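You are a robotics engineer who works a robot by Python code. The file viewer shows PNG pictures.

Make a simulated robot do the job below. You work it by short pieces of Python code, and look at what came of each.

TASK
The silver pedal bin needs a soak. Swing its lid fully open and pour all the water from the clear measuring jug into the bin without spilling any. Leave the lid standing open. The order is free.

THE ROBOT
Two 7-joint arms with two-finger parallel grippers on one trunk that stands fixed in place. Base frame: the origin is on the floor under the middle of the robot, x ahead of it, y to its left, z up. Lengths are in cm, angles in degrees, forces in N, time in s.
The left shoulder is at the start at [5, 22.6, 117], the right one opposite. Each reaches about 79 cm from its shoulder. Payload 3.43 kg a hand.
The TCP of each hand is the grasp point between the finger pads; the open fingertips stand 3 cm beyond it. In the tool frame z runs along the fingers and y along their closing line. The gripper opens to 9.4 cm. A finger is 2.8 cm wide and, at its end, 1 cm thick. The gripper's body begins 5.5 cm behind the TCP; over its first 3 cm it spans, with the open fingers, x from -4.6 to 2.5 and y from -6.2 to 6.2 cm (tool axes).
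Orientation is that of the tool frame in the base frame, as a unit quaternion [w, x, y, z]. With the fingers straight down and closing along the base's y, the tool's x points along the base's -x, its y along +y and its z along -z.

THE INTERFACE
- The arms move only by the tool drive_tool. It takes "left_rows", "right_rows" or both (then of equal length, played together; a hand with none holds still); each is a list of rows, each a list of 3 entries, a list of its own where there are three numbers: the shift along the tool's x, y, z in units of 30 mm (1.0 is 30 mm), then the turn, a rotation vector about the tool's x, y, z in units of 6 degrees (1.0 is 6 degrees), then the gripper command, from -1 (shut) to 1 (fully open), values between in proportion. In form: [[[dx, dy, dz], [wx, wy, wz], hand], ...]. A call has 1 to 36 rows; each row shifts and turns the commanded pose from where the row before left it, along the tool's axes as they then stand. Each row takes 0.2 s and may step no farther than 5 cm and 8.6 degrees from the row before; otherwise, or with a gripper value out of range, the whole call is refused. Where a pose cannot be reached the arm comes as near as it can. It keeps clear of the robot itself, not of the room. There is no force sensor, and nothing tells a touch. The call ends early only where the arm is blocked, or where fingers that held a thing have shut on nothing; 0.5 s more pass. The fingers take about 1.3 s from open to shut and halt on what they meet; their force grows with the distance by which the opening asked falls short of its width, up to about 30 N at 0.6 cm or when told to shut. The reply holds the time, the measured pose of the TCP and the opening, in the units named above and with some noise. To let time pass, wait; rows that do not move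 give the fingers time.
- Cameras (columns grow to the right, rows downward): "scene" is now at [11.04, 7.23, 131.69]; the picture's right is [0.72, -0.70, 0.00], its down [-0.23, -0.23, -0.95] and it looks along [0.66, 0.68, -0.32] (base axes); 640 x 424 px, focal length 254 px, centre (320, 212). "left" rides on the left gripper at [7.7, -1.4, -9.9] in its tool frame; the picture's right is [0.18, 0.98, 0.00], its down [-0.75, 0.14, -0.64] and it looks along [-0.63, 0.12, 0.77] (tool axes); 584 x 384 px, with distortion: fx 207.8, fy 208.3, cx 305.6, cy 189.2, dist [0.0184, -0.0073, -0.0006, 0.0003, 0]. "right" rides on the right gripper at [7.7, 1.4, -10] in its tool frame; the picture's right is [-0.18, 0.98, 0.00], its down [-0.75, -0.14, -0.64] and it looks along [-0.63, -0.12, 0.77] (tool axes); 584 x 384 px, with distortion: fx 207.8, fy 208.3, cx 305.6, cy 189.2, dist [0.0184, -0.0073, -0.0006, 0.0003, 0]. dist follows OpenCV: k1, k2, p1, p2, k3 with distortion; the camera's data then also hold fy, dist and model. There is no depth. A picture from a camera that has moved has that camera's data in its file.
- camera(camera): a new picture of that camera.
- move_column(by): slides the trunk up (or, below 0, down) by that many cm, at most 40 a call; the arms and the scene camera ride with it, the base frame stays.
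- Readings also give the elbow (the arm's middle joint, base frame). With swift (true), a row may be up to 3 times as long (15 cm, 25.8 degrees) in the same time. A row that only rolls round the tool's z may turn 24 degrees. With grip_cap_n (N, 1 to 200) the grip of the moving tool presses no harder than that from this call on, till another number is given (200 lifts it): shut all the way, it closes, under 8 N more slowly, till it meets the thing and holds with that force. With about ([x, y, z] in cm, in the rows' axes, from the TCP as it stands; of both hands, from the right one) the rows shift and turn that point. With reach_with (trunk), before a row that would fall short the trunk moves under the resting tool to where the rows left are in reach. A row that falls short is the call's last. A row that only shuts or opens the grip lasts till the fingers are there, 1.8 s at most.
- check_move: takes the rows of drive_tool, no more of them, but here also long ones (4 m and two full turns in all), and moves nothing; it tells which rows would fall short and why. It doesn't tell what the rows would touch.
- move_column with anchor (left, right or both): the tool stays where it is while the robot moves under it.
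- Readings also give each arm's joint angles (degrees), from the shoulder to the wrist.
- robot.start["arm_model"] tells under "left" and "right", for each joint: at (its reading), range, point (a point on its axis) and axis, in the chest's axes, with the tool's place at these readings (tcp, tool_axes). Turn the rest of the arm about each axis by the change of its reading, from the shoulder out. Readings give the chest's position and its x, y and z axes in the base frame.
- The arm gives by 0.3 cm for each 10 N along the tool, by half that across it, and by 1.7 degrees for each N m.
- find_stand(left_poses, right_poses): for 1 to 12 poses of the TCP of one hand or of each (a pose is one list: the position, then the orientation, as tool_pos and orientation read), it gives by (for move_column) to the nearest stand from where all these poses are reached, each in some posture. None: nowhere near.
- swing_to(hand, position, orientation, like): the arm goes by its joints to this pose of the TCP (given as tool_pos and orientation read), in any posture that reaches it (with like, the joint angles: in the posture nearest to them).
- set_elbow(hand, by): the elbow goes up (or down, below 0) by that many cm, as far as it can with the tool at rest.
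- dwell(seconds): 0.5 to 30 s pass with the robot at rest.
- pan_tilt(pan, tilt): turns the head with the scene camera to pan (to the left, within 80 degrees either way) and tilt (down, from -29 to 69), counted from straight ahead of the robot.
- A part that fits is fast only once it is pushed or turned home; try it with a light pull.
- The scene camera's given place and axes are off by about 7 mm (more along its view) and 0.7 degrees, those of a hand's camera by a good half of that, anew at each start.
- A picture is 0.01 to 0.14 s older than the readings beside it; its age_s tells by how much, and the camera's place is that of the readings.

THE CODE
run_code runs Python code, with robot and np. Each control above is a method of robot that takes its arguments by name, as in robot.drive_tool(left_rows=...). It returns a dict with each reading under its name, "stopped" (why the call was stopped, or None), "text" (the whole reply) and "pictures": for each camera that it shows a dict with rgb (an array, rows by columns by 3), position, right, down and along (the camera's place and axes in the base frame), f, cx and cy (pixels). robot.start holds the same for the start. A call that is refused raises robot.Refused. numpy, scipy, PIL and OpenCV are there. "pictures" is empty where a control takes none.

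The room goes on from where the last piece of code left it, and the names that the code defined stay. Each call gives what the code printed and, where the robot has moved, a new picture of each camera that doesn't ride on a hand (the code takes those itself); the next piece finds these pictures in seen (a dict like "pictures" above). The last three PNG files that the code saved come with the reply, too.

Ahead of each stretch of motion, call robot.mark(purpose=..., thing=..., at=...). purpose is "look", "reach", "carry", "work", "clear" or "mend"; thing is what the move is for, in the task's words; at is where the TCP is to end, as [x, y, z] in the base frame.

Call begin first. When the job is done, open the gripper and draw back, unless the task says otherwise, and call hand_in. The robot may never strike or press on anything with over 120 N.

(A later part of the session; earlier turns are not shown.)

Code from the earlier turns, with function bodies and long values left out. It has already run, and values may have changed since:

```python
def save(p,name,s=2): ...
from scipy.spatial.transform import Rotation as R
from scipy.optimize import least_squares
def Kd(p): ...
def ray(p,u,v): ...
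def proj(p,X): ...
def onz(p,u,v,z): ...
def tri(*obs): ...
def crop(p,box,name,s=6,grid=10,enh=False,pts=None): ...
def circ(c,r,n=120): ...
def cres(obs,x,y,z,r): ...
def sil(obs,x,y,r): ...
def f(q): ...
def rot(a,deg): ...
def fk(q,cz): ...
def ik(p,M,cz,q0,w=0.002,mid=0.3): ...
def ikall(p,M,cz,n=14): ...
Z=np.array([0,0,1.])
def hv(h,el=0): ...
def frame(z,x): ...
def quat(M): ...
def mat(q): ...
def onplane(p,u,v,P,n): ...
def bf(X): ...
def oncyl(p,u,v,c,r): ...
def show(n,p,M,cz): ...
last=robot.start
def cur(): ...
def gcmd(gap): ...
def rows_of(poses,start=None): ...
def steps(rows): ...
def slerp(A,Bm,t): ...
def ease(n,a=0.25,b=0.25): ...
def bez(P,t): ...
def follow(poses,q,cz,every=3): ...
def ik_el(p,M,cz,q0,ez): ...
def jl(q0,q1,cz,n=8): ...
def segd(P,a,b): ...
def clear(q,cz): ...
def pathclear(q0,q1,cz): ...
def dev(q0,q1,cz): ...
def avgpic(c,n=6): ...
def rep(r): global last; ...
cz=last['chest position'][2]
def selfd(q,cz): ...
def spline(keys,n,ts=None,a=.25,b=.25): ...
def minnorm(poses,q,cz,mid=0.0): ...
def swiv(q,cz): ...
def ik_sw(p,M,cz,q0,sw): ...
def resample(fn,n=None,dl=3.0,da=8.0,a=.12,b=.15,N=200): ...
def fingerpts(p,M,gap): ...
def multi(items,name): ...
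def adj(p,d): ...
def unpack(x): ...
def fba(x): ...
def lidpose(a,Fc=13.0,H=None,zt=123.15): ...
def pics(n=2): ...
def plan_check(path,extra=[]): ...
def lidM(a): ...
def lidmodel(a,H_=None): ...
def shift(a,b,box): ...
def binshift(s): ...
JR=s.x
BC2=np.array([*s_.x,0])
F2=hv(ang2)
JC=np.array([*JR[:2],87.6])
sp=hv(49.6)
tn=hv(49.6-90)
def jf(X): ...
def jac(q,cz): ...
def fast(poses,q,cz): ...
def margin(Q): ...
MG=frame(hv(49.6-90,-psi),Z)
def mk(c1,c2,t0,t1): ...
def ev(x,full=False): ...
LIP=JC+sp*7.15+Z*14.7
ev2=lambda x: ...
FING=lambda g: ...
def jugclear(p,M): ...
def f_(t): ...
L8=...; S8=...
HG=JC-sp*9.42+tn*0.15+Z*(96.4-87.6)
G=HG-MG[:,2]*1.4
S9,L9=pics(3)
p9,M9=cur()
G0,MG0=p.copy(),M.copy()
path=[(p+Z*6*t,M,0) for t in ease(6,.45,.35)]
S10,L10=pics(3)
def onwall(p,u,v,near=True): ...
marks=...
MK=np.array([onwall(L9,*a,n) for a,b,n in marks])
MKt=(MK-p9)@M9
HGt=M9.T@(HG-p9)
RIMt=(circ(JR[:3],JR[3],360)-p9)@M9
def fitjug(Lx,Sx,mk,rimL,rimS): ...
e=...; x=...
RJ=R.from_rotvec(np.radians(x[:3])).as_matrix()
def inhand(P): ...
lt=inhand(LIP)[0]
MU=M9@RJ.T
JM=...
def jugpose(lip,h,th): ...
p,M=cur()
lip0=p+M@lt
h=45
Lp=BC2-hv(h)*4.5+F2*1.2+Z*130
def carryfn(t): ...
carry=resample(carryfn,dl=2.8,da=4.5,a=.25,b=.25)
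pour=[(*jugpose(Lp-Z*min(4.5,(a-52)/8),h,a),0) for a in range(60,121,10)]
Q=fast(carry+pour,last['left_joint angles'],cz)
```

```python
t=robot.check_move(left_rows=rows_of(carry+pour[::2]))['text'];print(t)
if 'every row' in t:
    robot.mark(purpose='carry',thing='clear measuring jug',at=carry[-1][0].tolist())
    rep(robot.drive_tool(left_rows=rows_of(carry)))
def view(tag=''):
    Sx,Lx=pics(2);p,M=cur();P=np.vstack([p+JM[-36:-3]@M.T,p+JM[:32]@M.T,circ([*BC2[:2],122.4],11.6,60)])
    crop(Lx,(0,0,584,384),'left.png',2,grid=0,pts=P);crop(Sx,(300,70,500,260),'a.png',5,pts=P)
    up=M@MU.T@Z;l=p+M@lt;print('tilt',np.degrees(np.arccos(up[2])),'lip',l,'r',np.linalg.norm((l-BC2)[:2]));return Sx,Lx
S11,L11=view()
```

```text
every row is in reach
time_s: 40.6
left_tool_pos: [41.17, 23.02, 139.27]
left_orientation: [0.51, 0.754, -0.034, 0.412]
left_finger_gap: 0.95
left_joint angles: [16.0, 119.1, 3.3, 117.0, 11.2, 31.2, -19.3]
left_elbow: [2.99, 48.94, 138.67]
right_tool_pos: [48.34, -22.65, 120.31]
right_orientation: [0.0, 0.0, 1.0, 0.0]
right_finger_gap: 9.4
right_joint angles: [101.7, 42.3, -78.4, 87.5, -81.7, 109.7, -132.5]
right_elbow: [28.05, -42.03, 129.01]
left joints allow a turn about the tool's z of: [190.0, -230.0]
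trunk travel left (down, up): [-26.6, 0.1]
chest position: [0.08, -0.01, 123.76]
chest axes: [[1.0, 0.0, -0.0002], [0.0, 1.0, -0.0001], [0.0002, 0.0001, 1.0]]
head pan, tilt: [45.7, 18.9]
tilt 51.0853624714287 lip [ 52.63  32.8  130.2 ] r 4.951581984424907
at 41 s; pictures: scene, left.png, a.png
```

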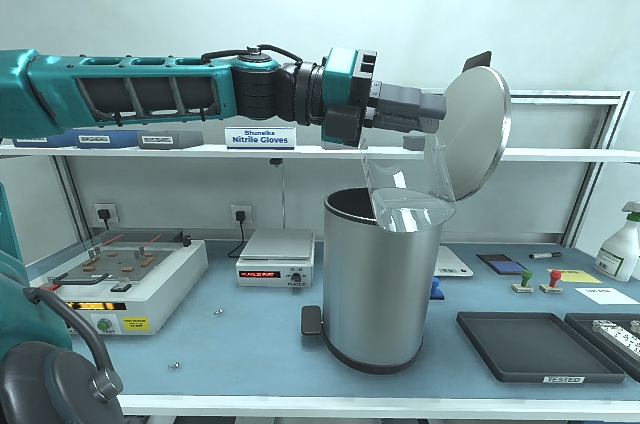

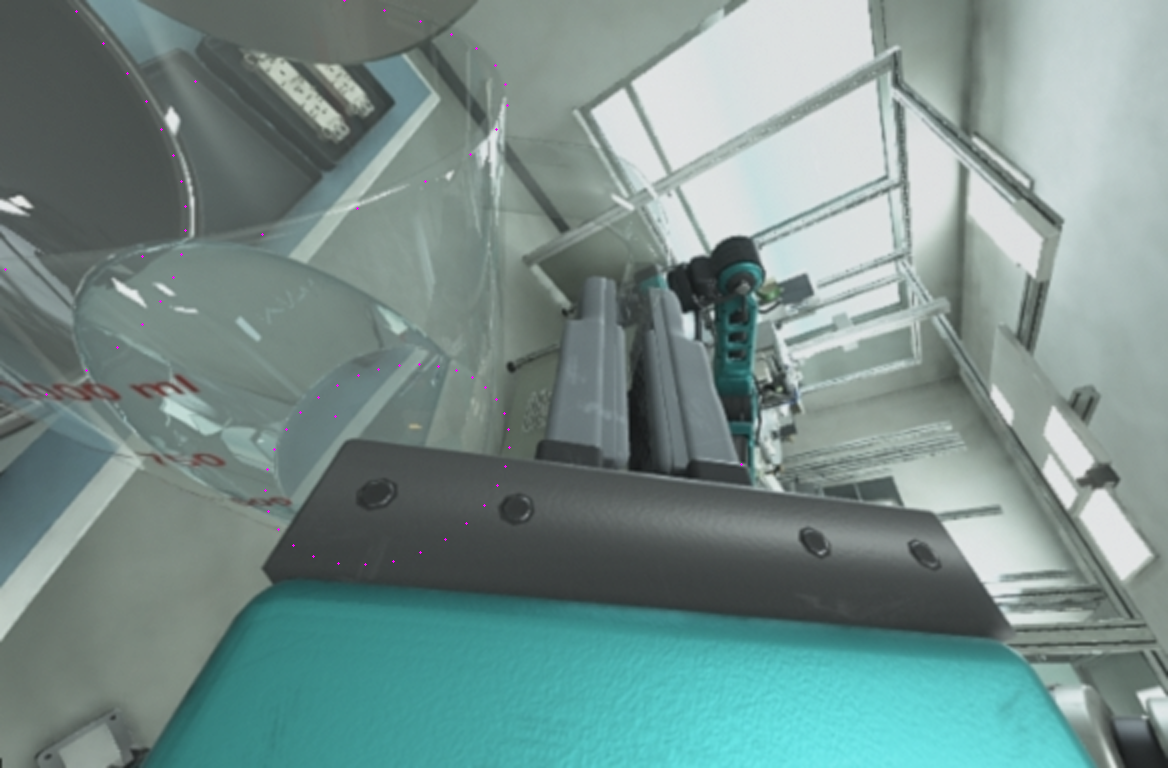

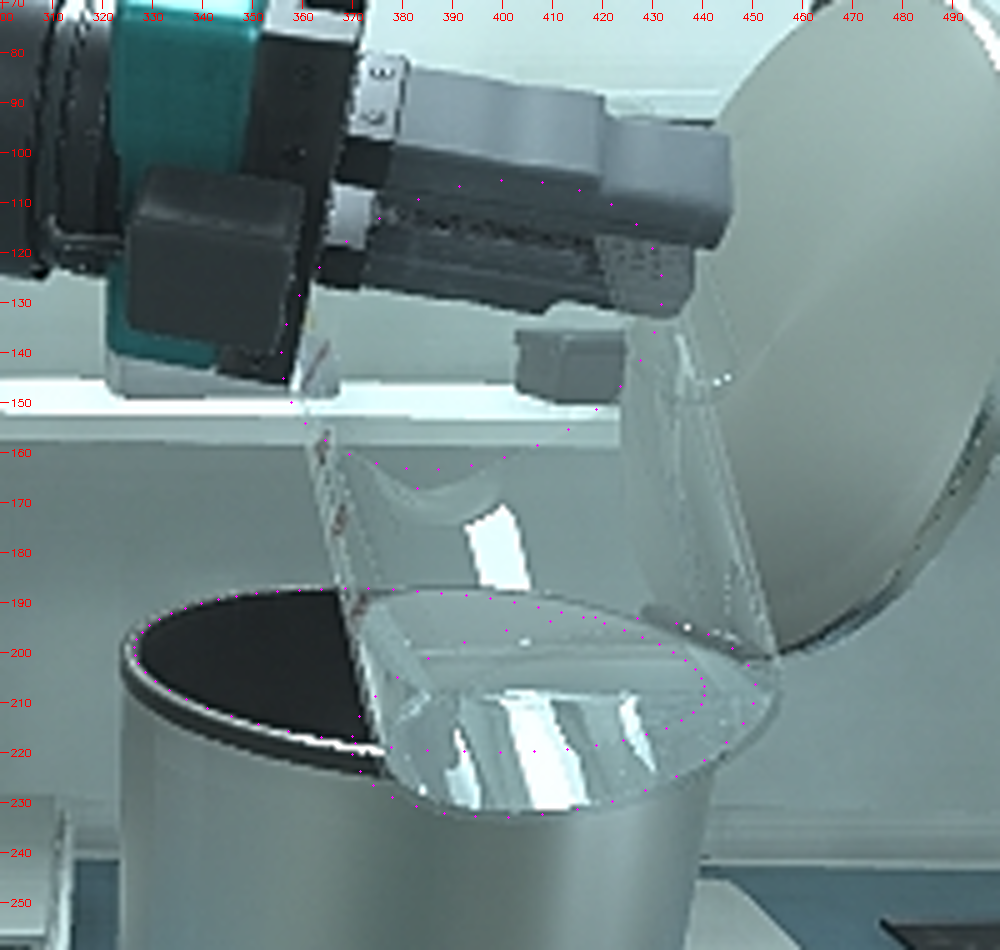

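```python
p,M=cur();l0_=p+M@lt
Lq=BC2-hv(h)*4.0+F2*1.2
def pourpose(a):
    u=min(1,max(0,(a-51)/14));lip=l0_*(1-u)+Lq*u;lip[2]=np.interp(a,[51,65,80,95,115],[l0_[2],128.0,125.9,124.9,124.6]);return (*jugpose(lip,h,a),0)
angs=np.interp(np.arange(1,37),[0,1,6,28,35,36],[51,52.3,64,93,108.5,110])
pour=[pourpose(a) for a in angs];print(steps(rows_of(pour)),min(jugclear(*x_[:2])[0] for x_ in pour))
t=robot.check_move(left_rows=rows_of(pour))['text'];print(t)
if 'every row' in t:
    robot.mark(purpose='work',thing='water from the clear measuring jug into the bin',at=pour[-1][0].tolist())
    rep(robot.drive_tool(left_rows=rows_of(pour)))
    S12,L12=view()
```

```text
(np.float64(0.68), np.float64(2.34), 36) 3.3
every row is in reach
time_s: 48.2
left_tool_pos: [52.37, 34.09, 142.17]
left_orientation: [0.721, 0.62, 0.29, 0.106]
left_finger_gap: 0.94
left_joint angles: [-18.9, 124.5, 15.0, 77.8, 37.2, 58.4, 14.7]
left_elbow: [12.53, 47.17, 140.19]
right_tool_pos: [48.35, -22.66, 120.31]
right_orientation: [0.0, 0.0, 1.0, 0.0]
right_finger_gap: 9.4
right_joint angles: [101.7, 42.3, -78.4, 87.5, -81.7, 109.7, -132.5]
right_elbow: [28.05, -42.03, 129.01]
left joints allow a turn about the tool's z of: [210.0, -170.0]
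trunk travel left (down, up): [-26.6, 0.1]
chest position: [0.08, -0.01, 123.76]
chest axes: [[1.0, 0.0, -0.0002], [0.0, 1.0, -0.0001], [0.0002, 0.0001, 1.0]]
head pan, tilt: [45.7, 18.9]
tilt 110.3065305373644 lip [ 53.21  33.08 124.63] r 4.306547133774875
at 49 s; pictures: scene, left.png, a.png
```

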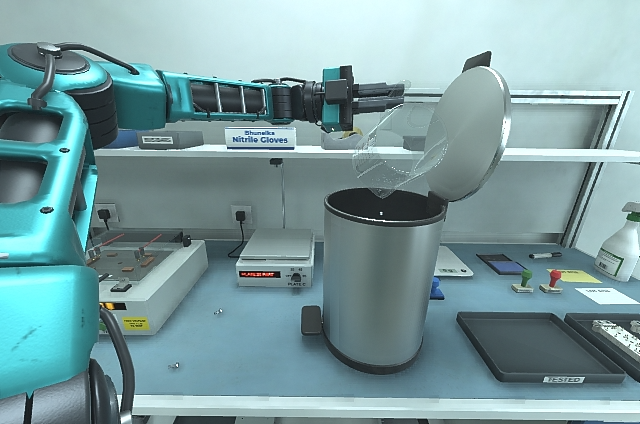

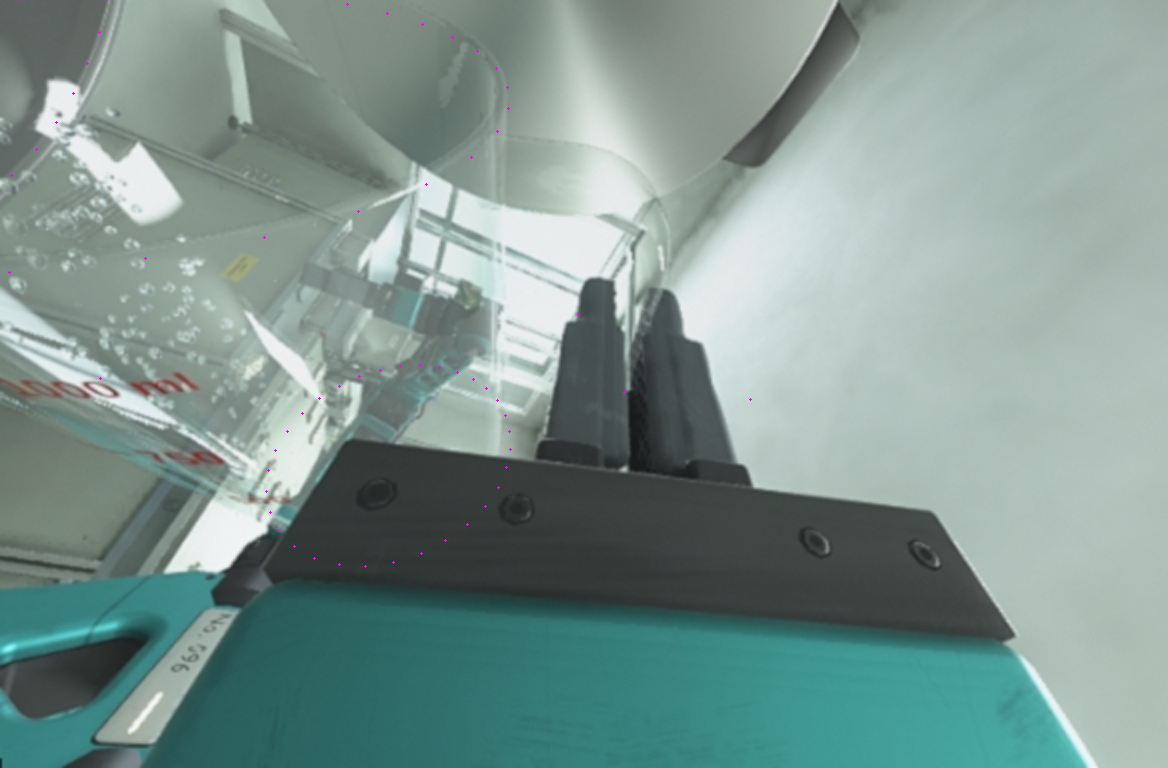

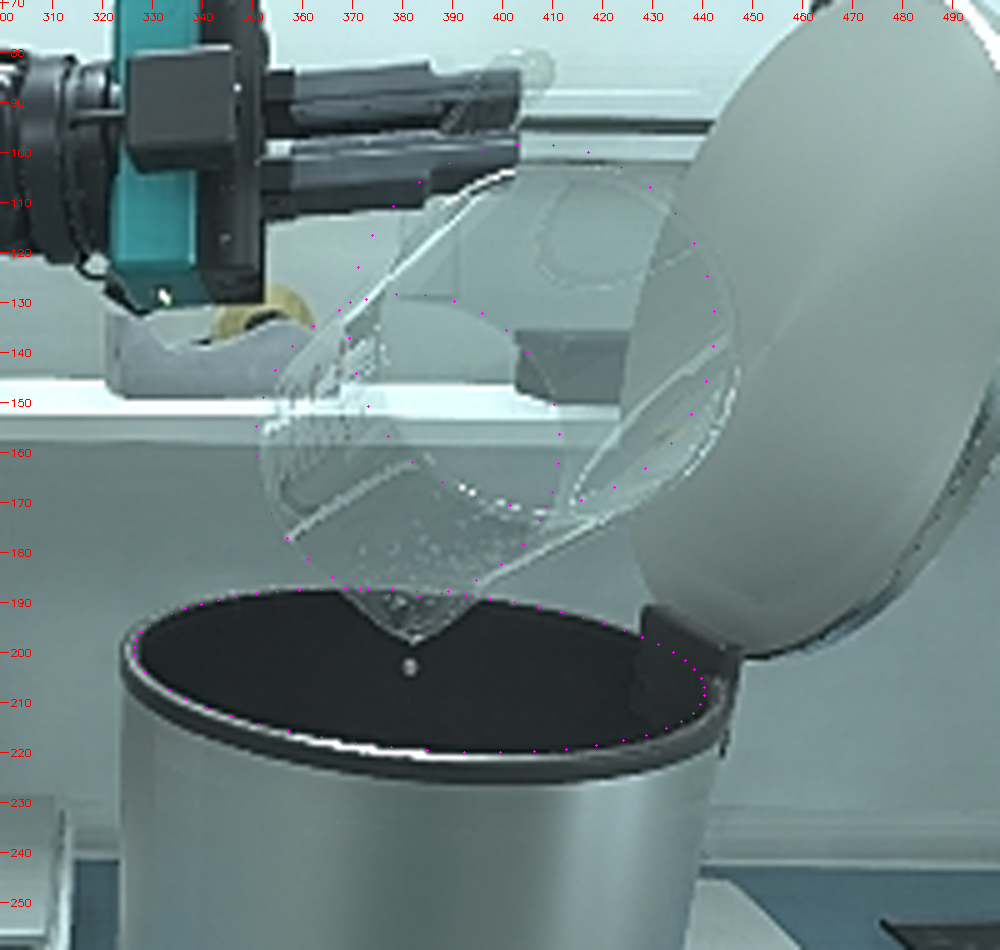

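```python
r=robot.dwell(seconds=3);last=r
ims=[robot.camera(camera='scene')['pictures']['scene'] for _ in range(3)]
multi([(i,(350,150,420,225),6) for i in ims],'a.png')
p,M=cur()
# way back: untilt over the bin, then retrace the carry to the jug's own place
pl,Ml=jugpose(LIP+Z*0.0,49.6,0)
print(pl,G0)
def backfn(t):
    s=np.clip(1-t/.58,0,1);lip=bez([l0_,[47,38,137.5],[36,50,141],LIP+Z*24,LIP+Z*2.0],t)
    return (*jugpose(lip,h+(49.6-h)*t,51*s**1.3),0)
def allback(t): return pourpose(110-59*t/.3) if t<.3 else backfn((t-.3)/.7)
back=resample(allback,36,dl=3.2,da=6.5,a=.12,b=.25)
Q=fast(back+[(pl,Ml,0)],last['left_joint angles'],cz);print(steps(rows_of(back)),margin(Q),Q[-1],[jugclear(*x_[:2])[0] for x_ in back]);print([fk(q,cz)[2][3].round(0).tolist() for q in Q[::5]])
print(robot.check_move(left_rows=rows_of(back))['text'])
```

```text
[22.28 45.88 96.32] [22.28 45.71 96.64]
(np.float64(3.12), np.float64(6.24), 36) [ 47.58   5.59  10.15  13.99 127.25  50.7   54.27] [ 112.63  137.09 -136.85   97.36  -23.32   64.3  -117.73] [6.3, 6.1, 5.7, 5.2, 4.7, 4.3, 3.8, 3.8, 3.5, 3.4, 3.3, 3.2, 3.3, 3.3, 3.2, 3.3, 3.4, 3.9, 4.6, 5.6, 6.7, 8.0, 9.4, 10.7, 11.6, 12.4, 13.0, 13.5, 13.8, 13.9, 14.0, 14.0, 14.1, 14.1, 14.1, 14.1]
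[[12.0, 47.0, 140.0], [8.0, 49.0, 139.0], [3.0, 49.0, 138.0], [-7.0, 49.0, 134.0], [-16.0, 45.0, 127.0], [-17.0, 43.0, 122.0], [-16.0, 44.0, 117.0], [-15.0, 44.0, 115.0]]
every row is in reach
at 53 s; pictures: scene, a.png
```

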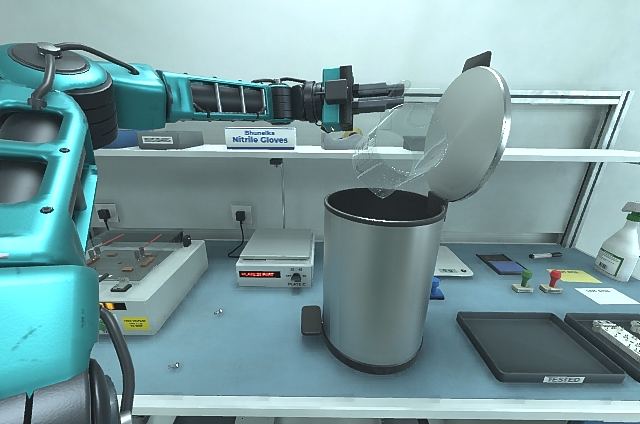

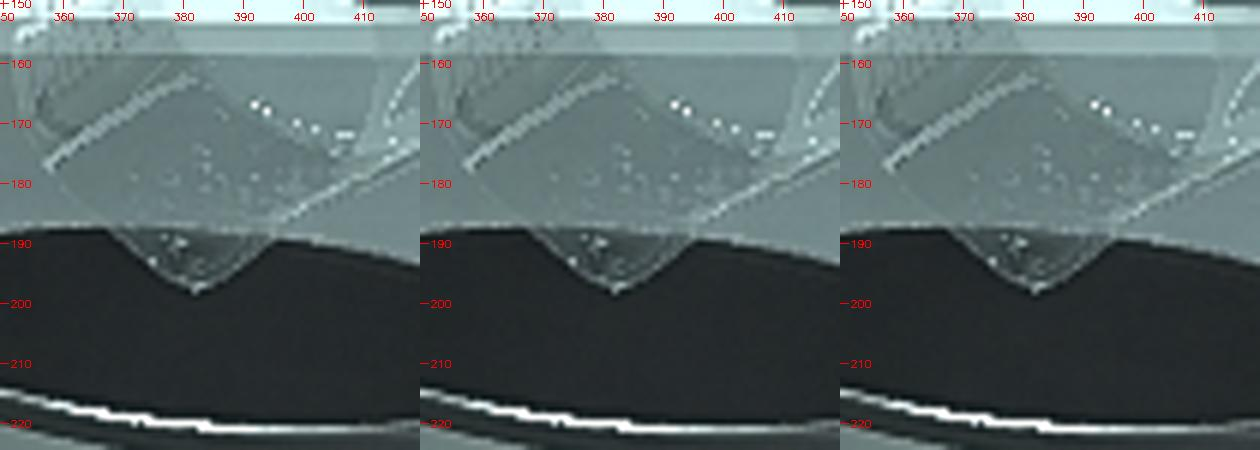

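```python
robot.mark(purpose='carry',thing='clear measuring jug',at=pl.tolist())
rep(robot.drive_tool(left_rows=rows_of(back)))
S13,L13=pics(2);p,M=cur();P=np.vstack([p+JM[-36:-3]@M.T,p+JM[:32]@M.T])
crop(L13,(0,0,584,384),'left.png',2,grid=0,pts=P);crop(S13,(130,250,300,410),'a.png',6,pts=P)
print((p+JM[:32]@M.T)[:,2].min(),(p+JM[:32]@M.T)[:,2].max())
```

```text
time_s: 60.9
left_tool_pos: [22.19, 46.07, 98.29]
left_orientation: [0.199, 0.722, -0.286, 0.597]
left_finger_gap: 0.94
left_joint angles: [105.7, 134.7, -133.1, 100.1, -17.9, 63.1, -119.2]
left_elbow: [-14.2, 45.17, 116.86]
right_tool_pos: [48.34, -22.65, 120.32]
right_orientation: [0.0, 0.0, 1.0, 0.0]
right_finger_gap: 9.4
right_joint angles: [101.8, 42.3, -78.4, 87.4, -81.7, 109.8, -132.5]
right_elbow: [28.29, -41.25, 129.26]
left joints allow a turn about the tool's z of: [70.0, -340.0]
trunk travel left (down, up): [-26.6, 0.1]
chest position: [0.06, -0.09, 123.63]
chest axes: [[1.0, 0.0, -0.0001], [0.0, 1.0, -0.0002], [0.0001, 0.0002, 1.0]]
head pan, tilt: [45.7, 18.9]
89.538297231193 89.56173379554711
at 61 s; pictures: scene, left.png, a.png
```

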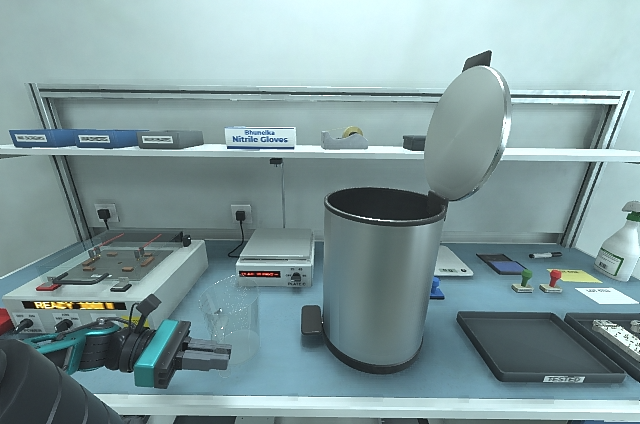

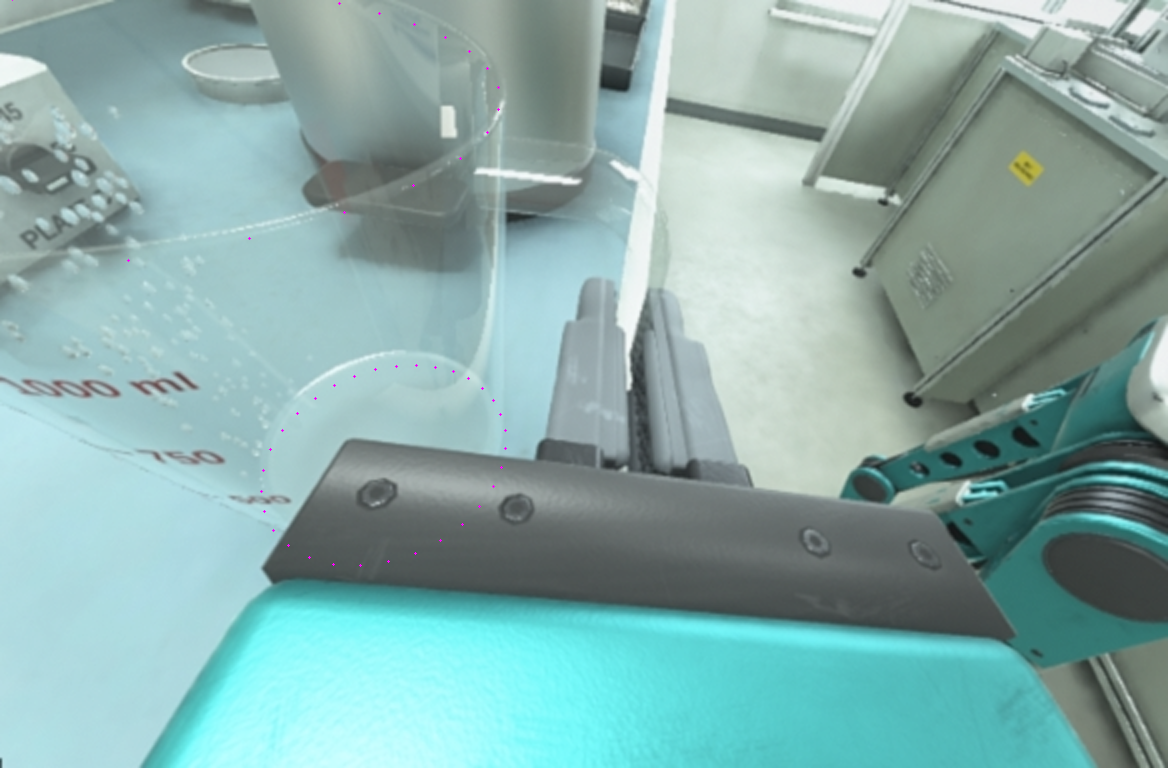

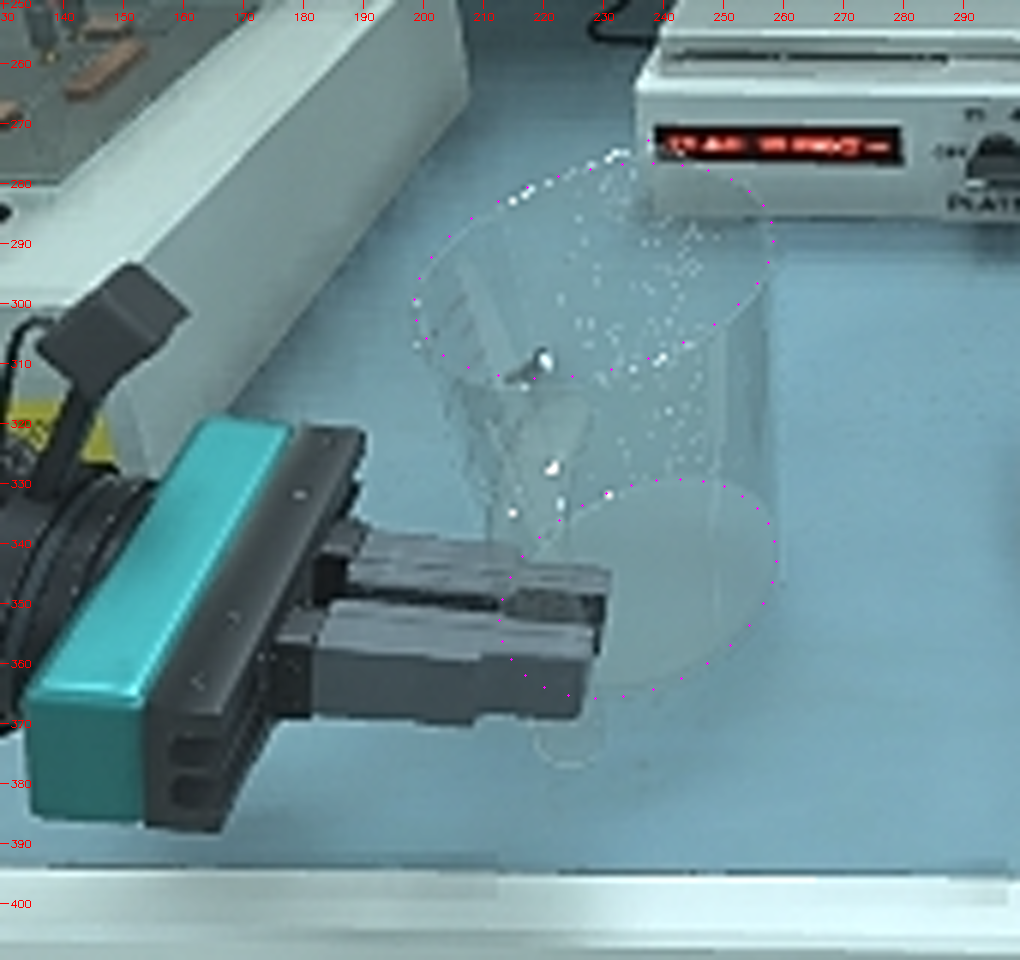

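```python
p,M=cur();pd=np.array([pl[0],pl[1],96.42])
robot.mark(purpose='carry',thing='clear measuring jug',at=pd.tolist())
rep(robot.drive_tool(left_rows=rows_of([(p+(pd-p)*t,M,0) for t in ease(4,.2,.7)])))
p,M=cur();pe=p-M[:,2]*11+Z*7-sp*5
def fo(t): return bez([p,p-M[:,2]*9,p-M[:,2]*11,pe],t),M,2.5+6.9*np.clip((t-.55)/.45,0,1)
out=[(p,M,2.5)]+resample(fo,dl=2.2,a=.35,b=.3)
t=robot.check_move(left_rows=rows_of(out))['text'];print(t,steps(rows_of(out)))
if 'every row' in t:
    robot.mark(purpose='clear',thing='clear measuring jug',at=pe.tolist())
    rep(robot.drive_tool(left_rows=rows_of(out)))
    S14,L14=pics(3);save(L14,'left.png');crop(S14,(170,40,540,410),'a.png',3,grid=0)
    print('lid shift',shift(S8,S14,(470,45,515,190))-shift(S8,S14,(470,245,580,300)))
```

```text
time_s: 62.0
left_tool_pos: [22.28, 45.75, 96.58]
left_orientation: [0.197, 0.723, -0.287, 0.597]
left_finger_gap: 0.94
left_joint angles: [108.3, 134.3, -136.9, 98.2, -18.3, 62.7, -121.3]
left_elbow: [-13.71, 45.2, 116.11]
right_tool_pos: [48.3, -22.7, 120.33]
right_orientation: [0.0, 0.0, 1.0, 0.0]
right_finger_gap: 9.4
right_joint angles: [101.8, 42.3, -78.4, 87.4, -81.7, 109.8, -132.5]
right_elbow: [28.29, -41.25, 129.26]
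left joints allow a turn about the tool's z of: [60.0, -340.0]
trunk travel left (down, up): [-26.6, 0.1]
chest position: [0.02, -0.14, 123.63]
chest axes: [[1.0, 0.0, 0.0003], [0.0, 1.0, 0.0003], [-0.0003, -0.0003, 1.0]]
head pan, tilt: [45.7, 18.9]
every row is in reach (np.float64(2.17), np.float64(0.0), 13)
time_s: 65.4
left_tool_pos: [10.99, 48.85, 105.9]
left_orientation: [0.196, 0.725, -0.284, 0.596]
left_finger_gap: 9.23
left_joint angles: [77.4, 142.9, -119.4, 100.2, -2.9, 80.0, -130.2]
left_elbow: [-17.97, 42.26, 127.83]
right_tool_pos: [48.33, -22.67, 120.3]
right_orientation: [0.0, 0.0, 1.0, 0.0]
right_finger_gap: 9.4
right_joint angles: [101.7, 42.3, -78.4, 87.5, -81.7, 109.7, -132.5]
right_elbow: [28.02, -41.6, 128.9]
left joints allow a turn about the tool's z of: [50.0, -360.0]
trunk travel left (down, up): [-26.6, 0.1]
chest position: [0.08, -0.01, 123.77]
chest axes: [[1.0, 0.0, -0.0001], [0.0, 1.0, 0.0], [0.0001, 0.0, 1.0]]
head pan, tilt: [45.7, 18.9]
lid shift [ 0.   -0.02]
at 65 s; pictures: scene, left.png, a.png
```

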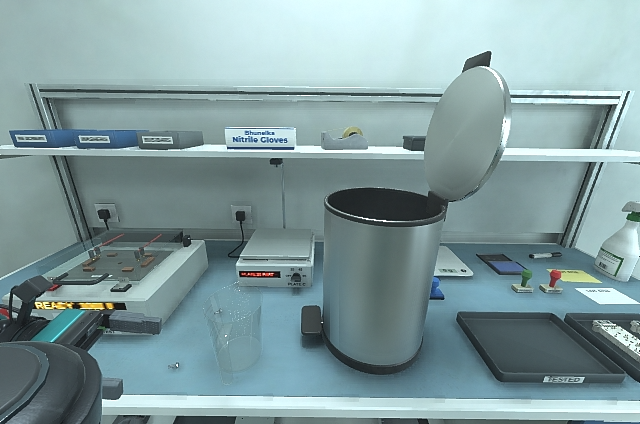

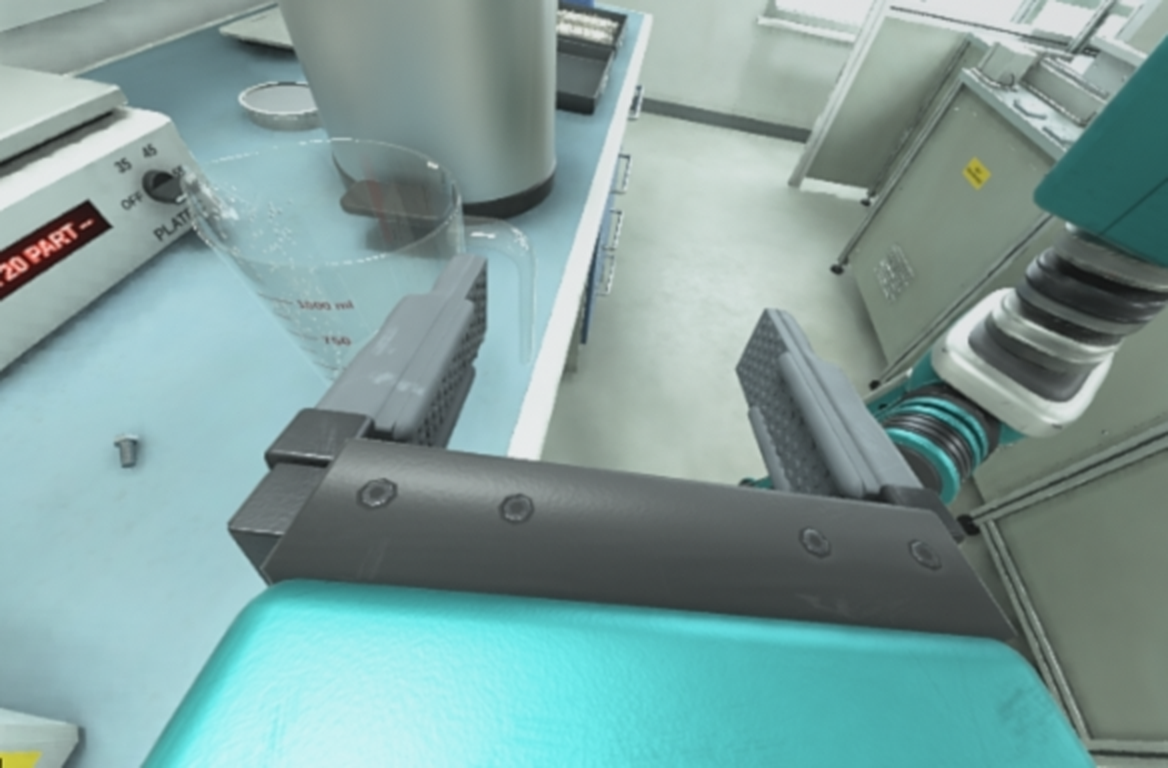

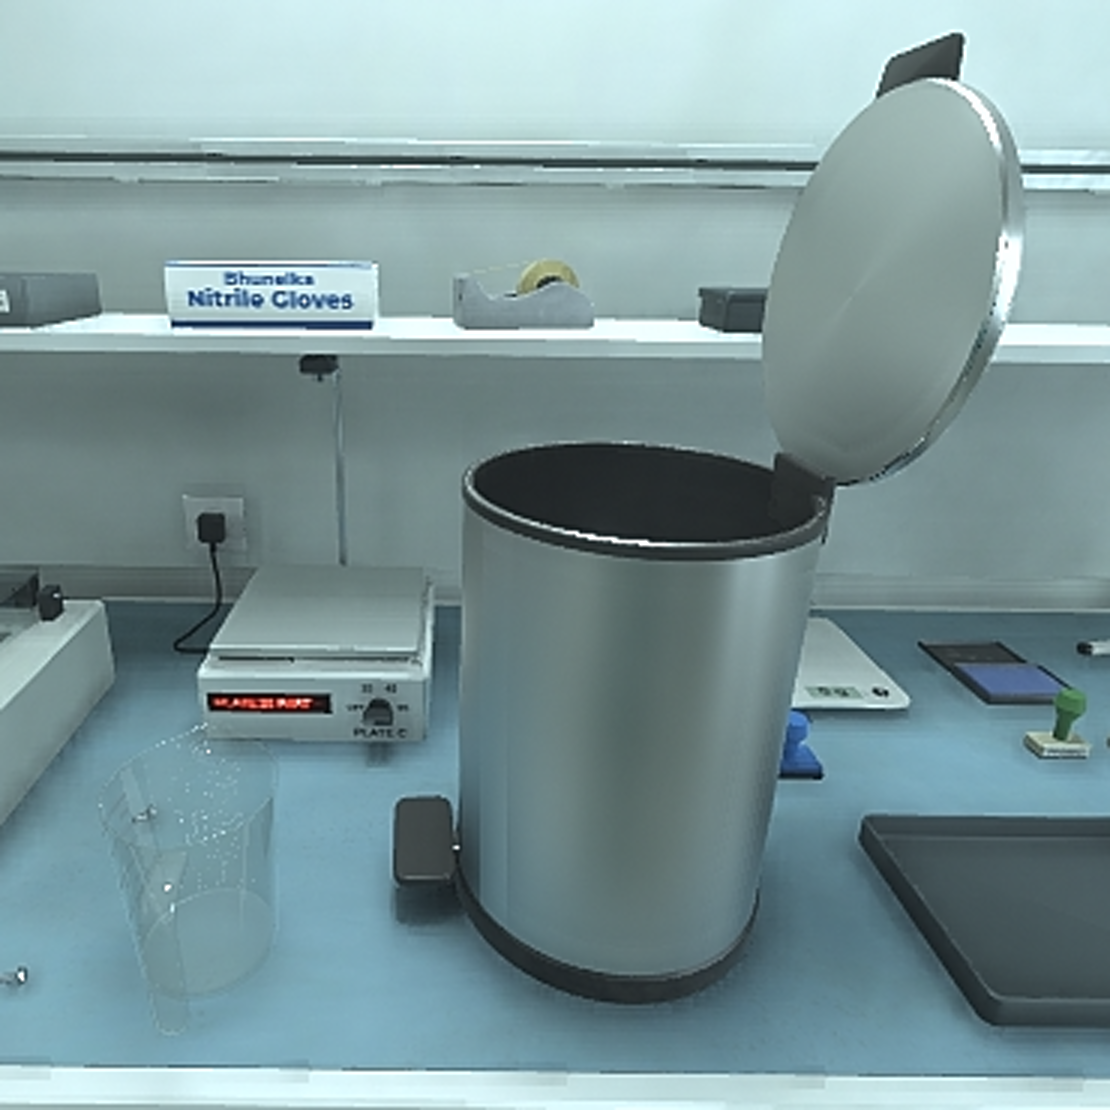

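Request:
hand_in()

```text
Handed in.
```

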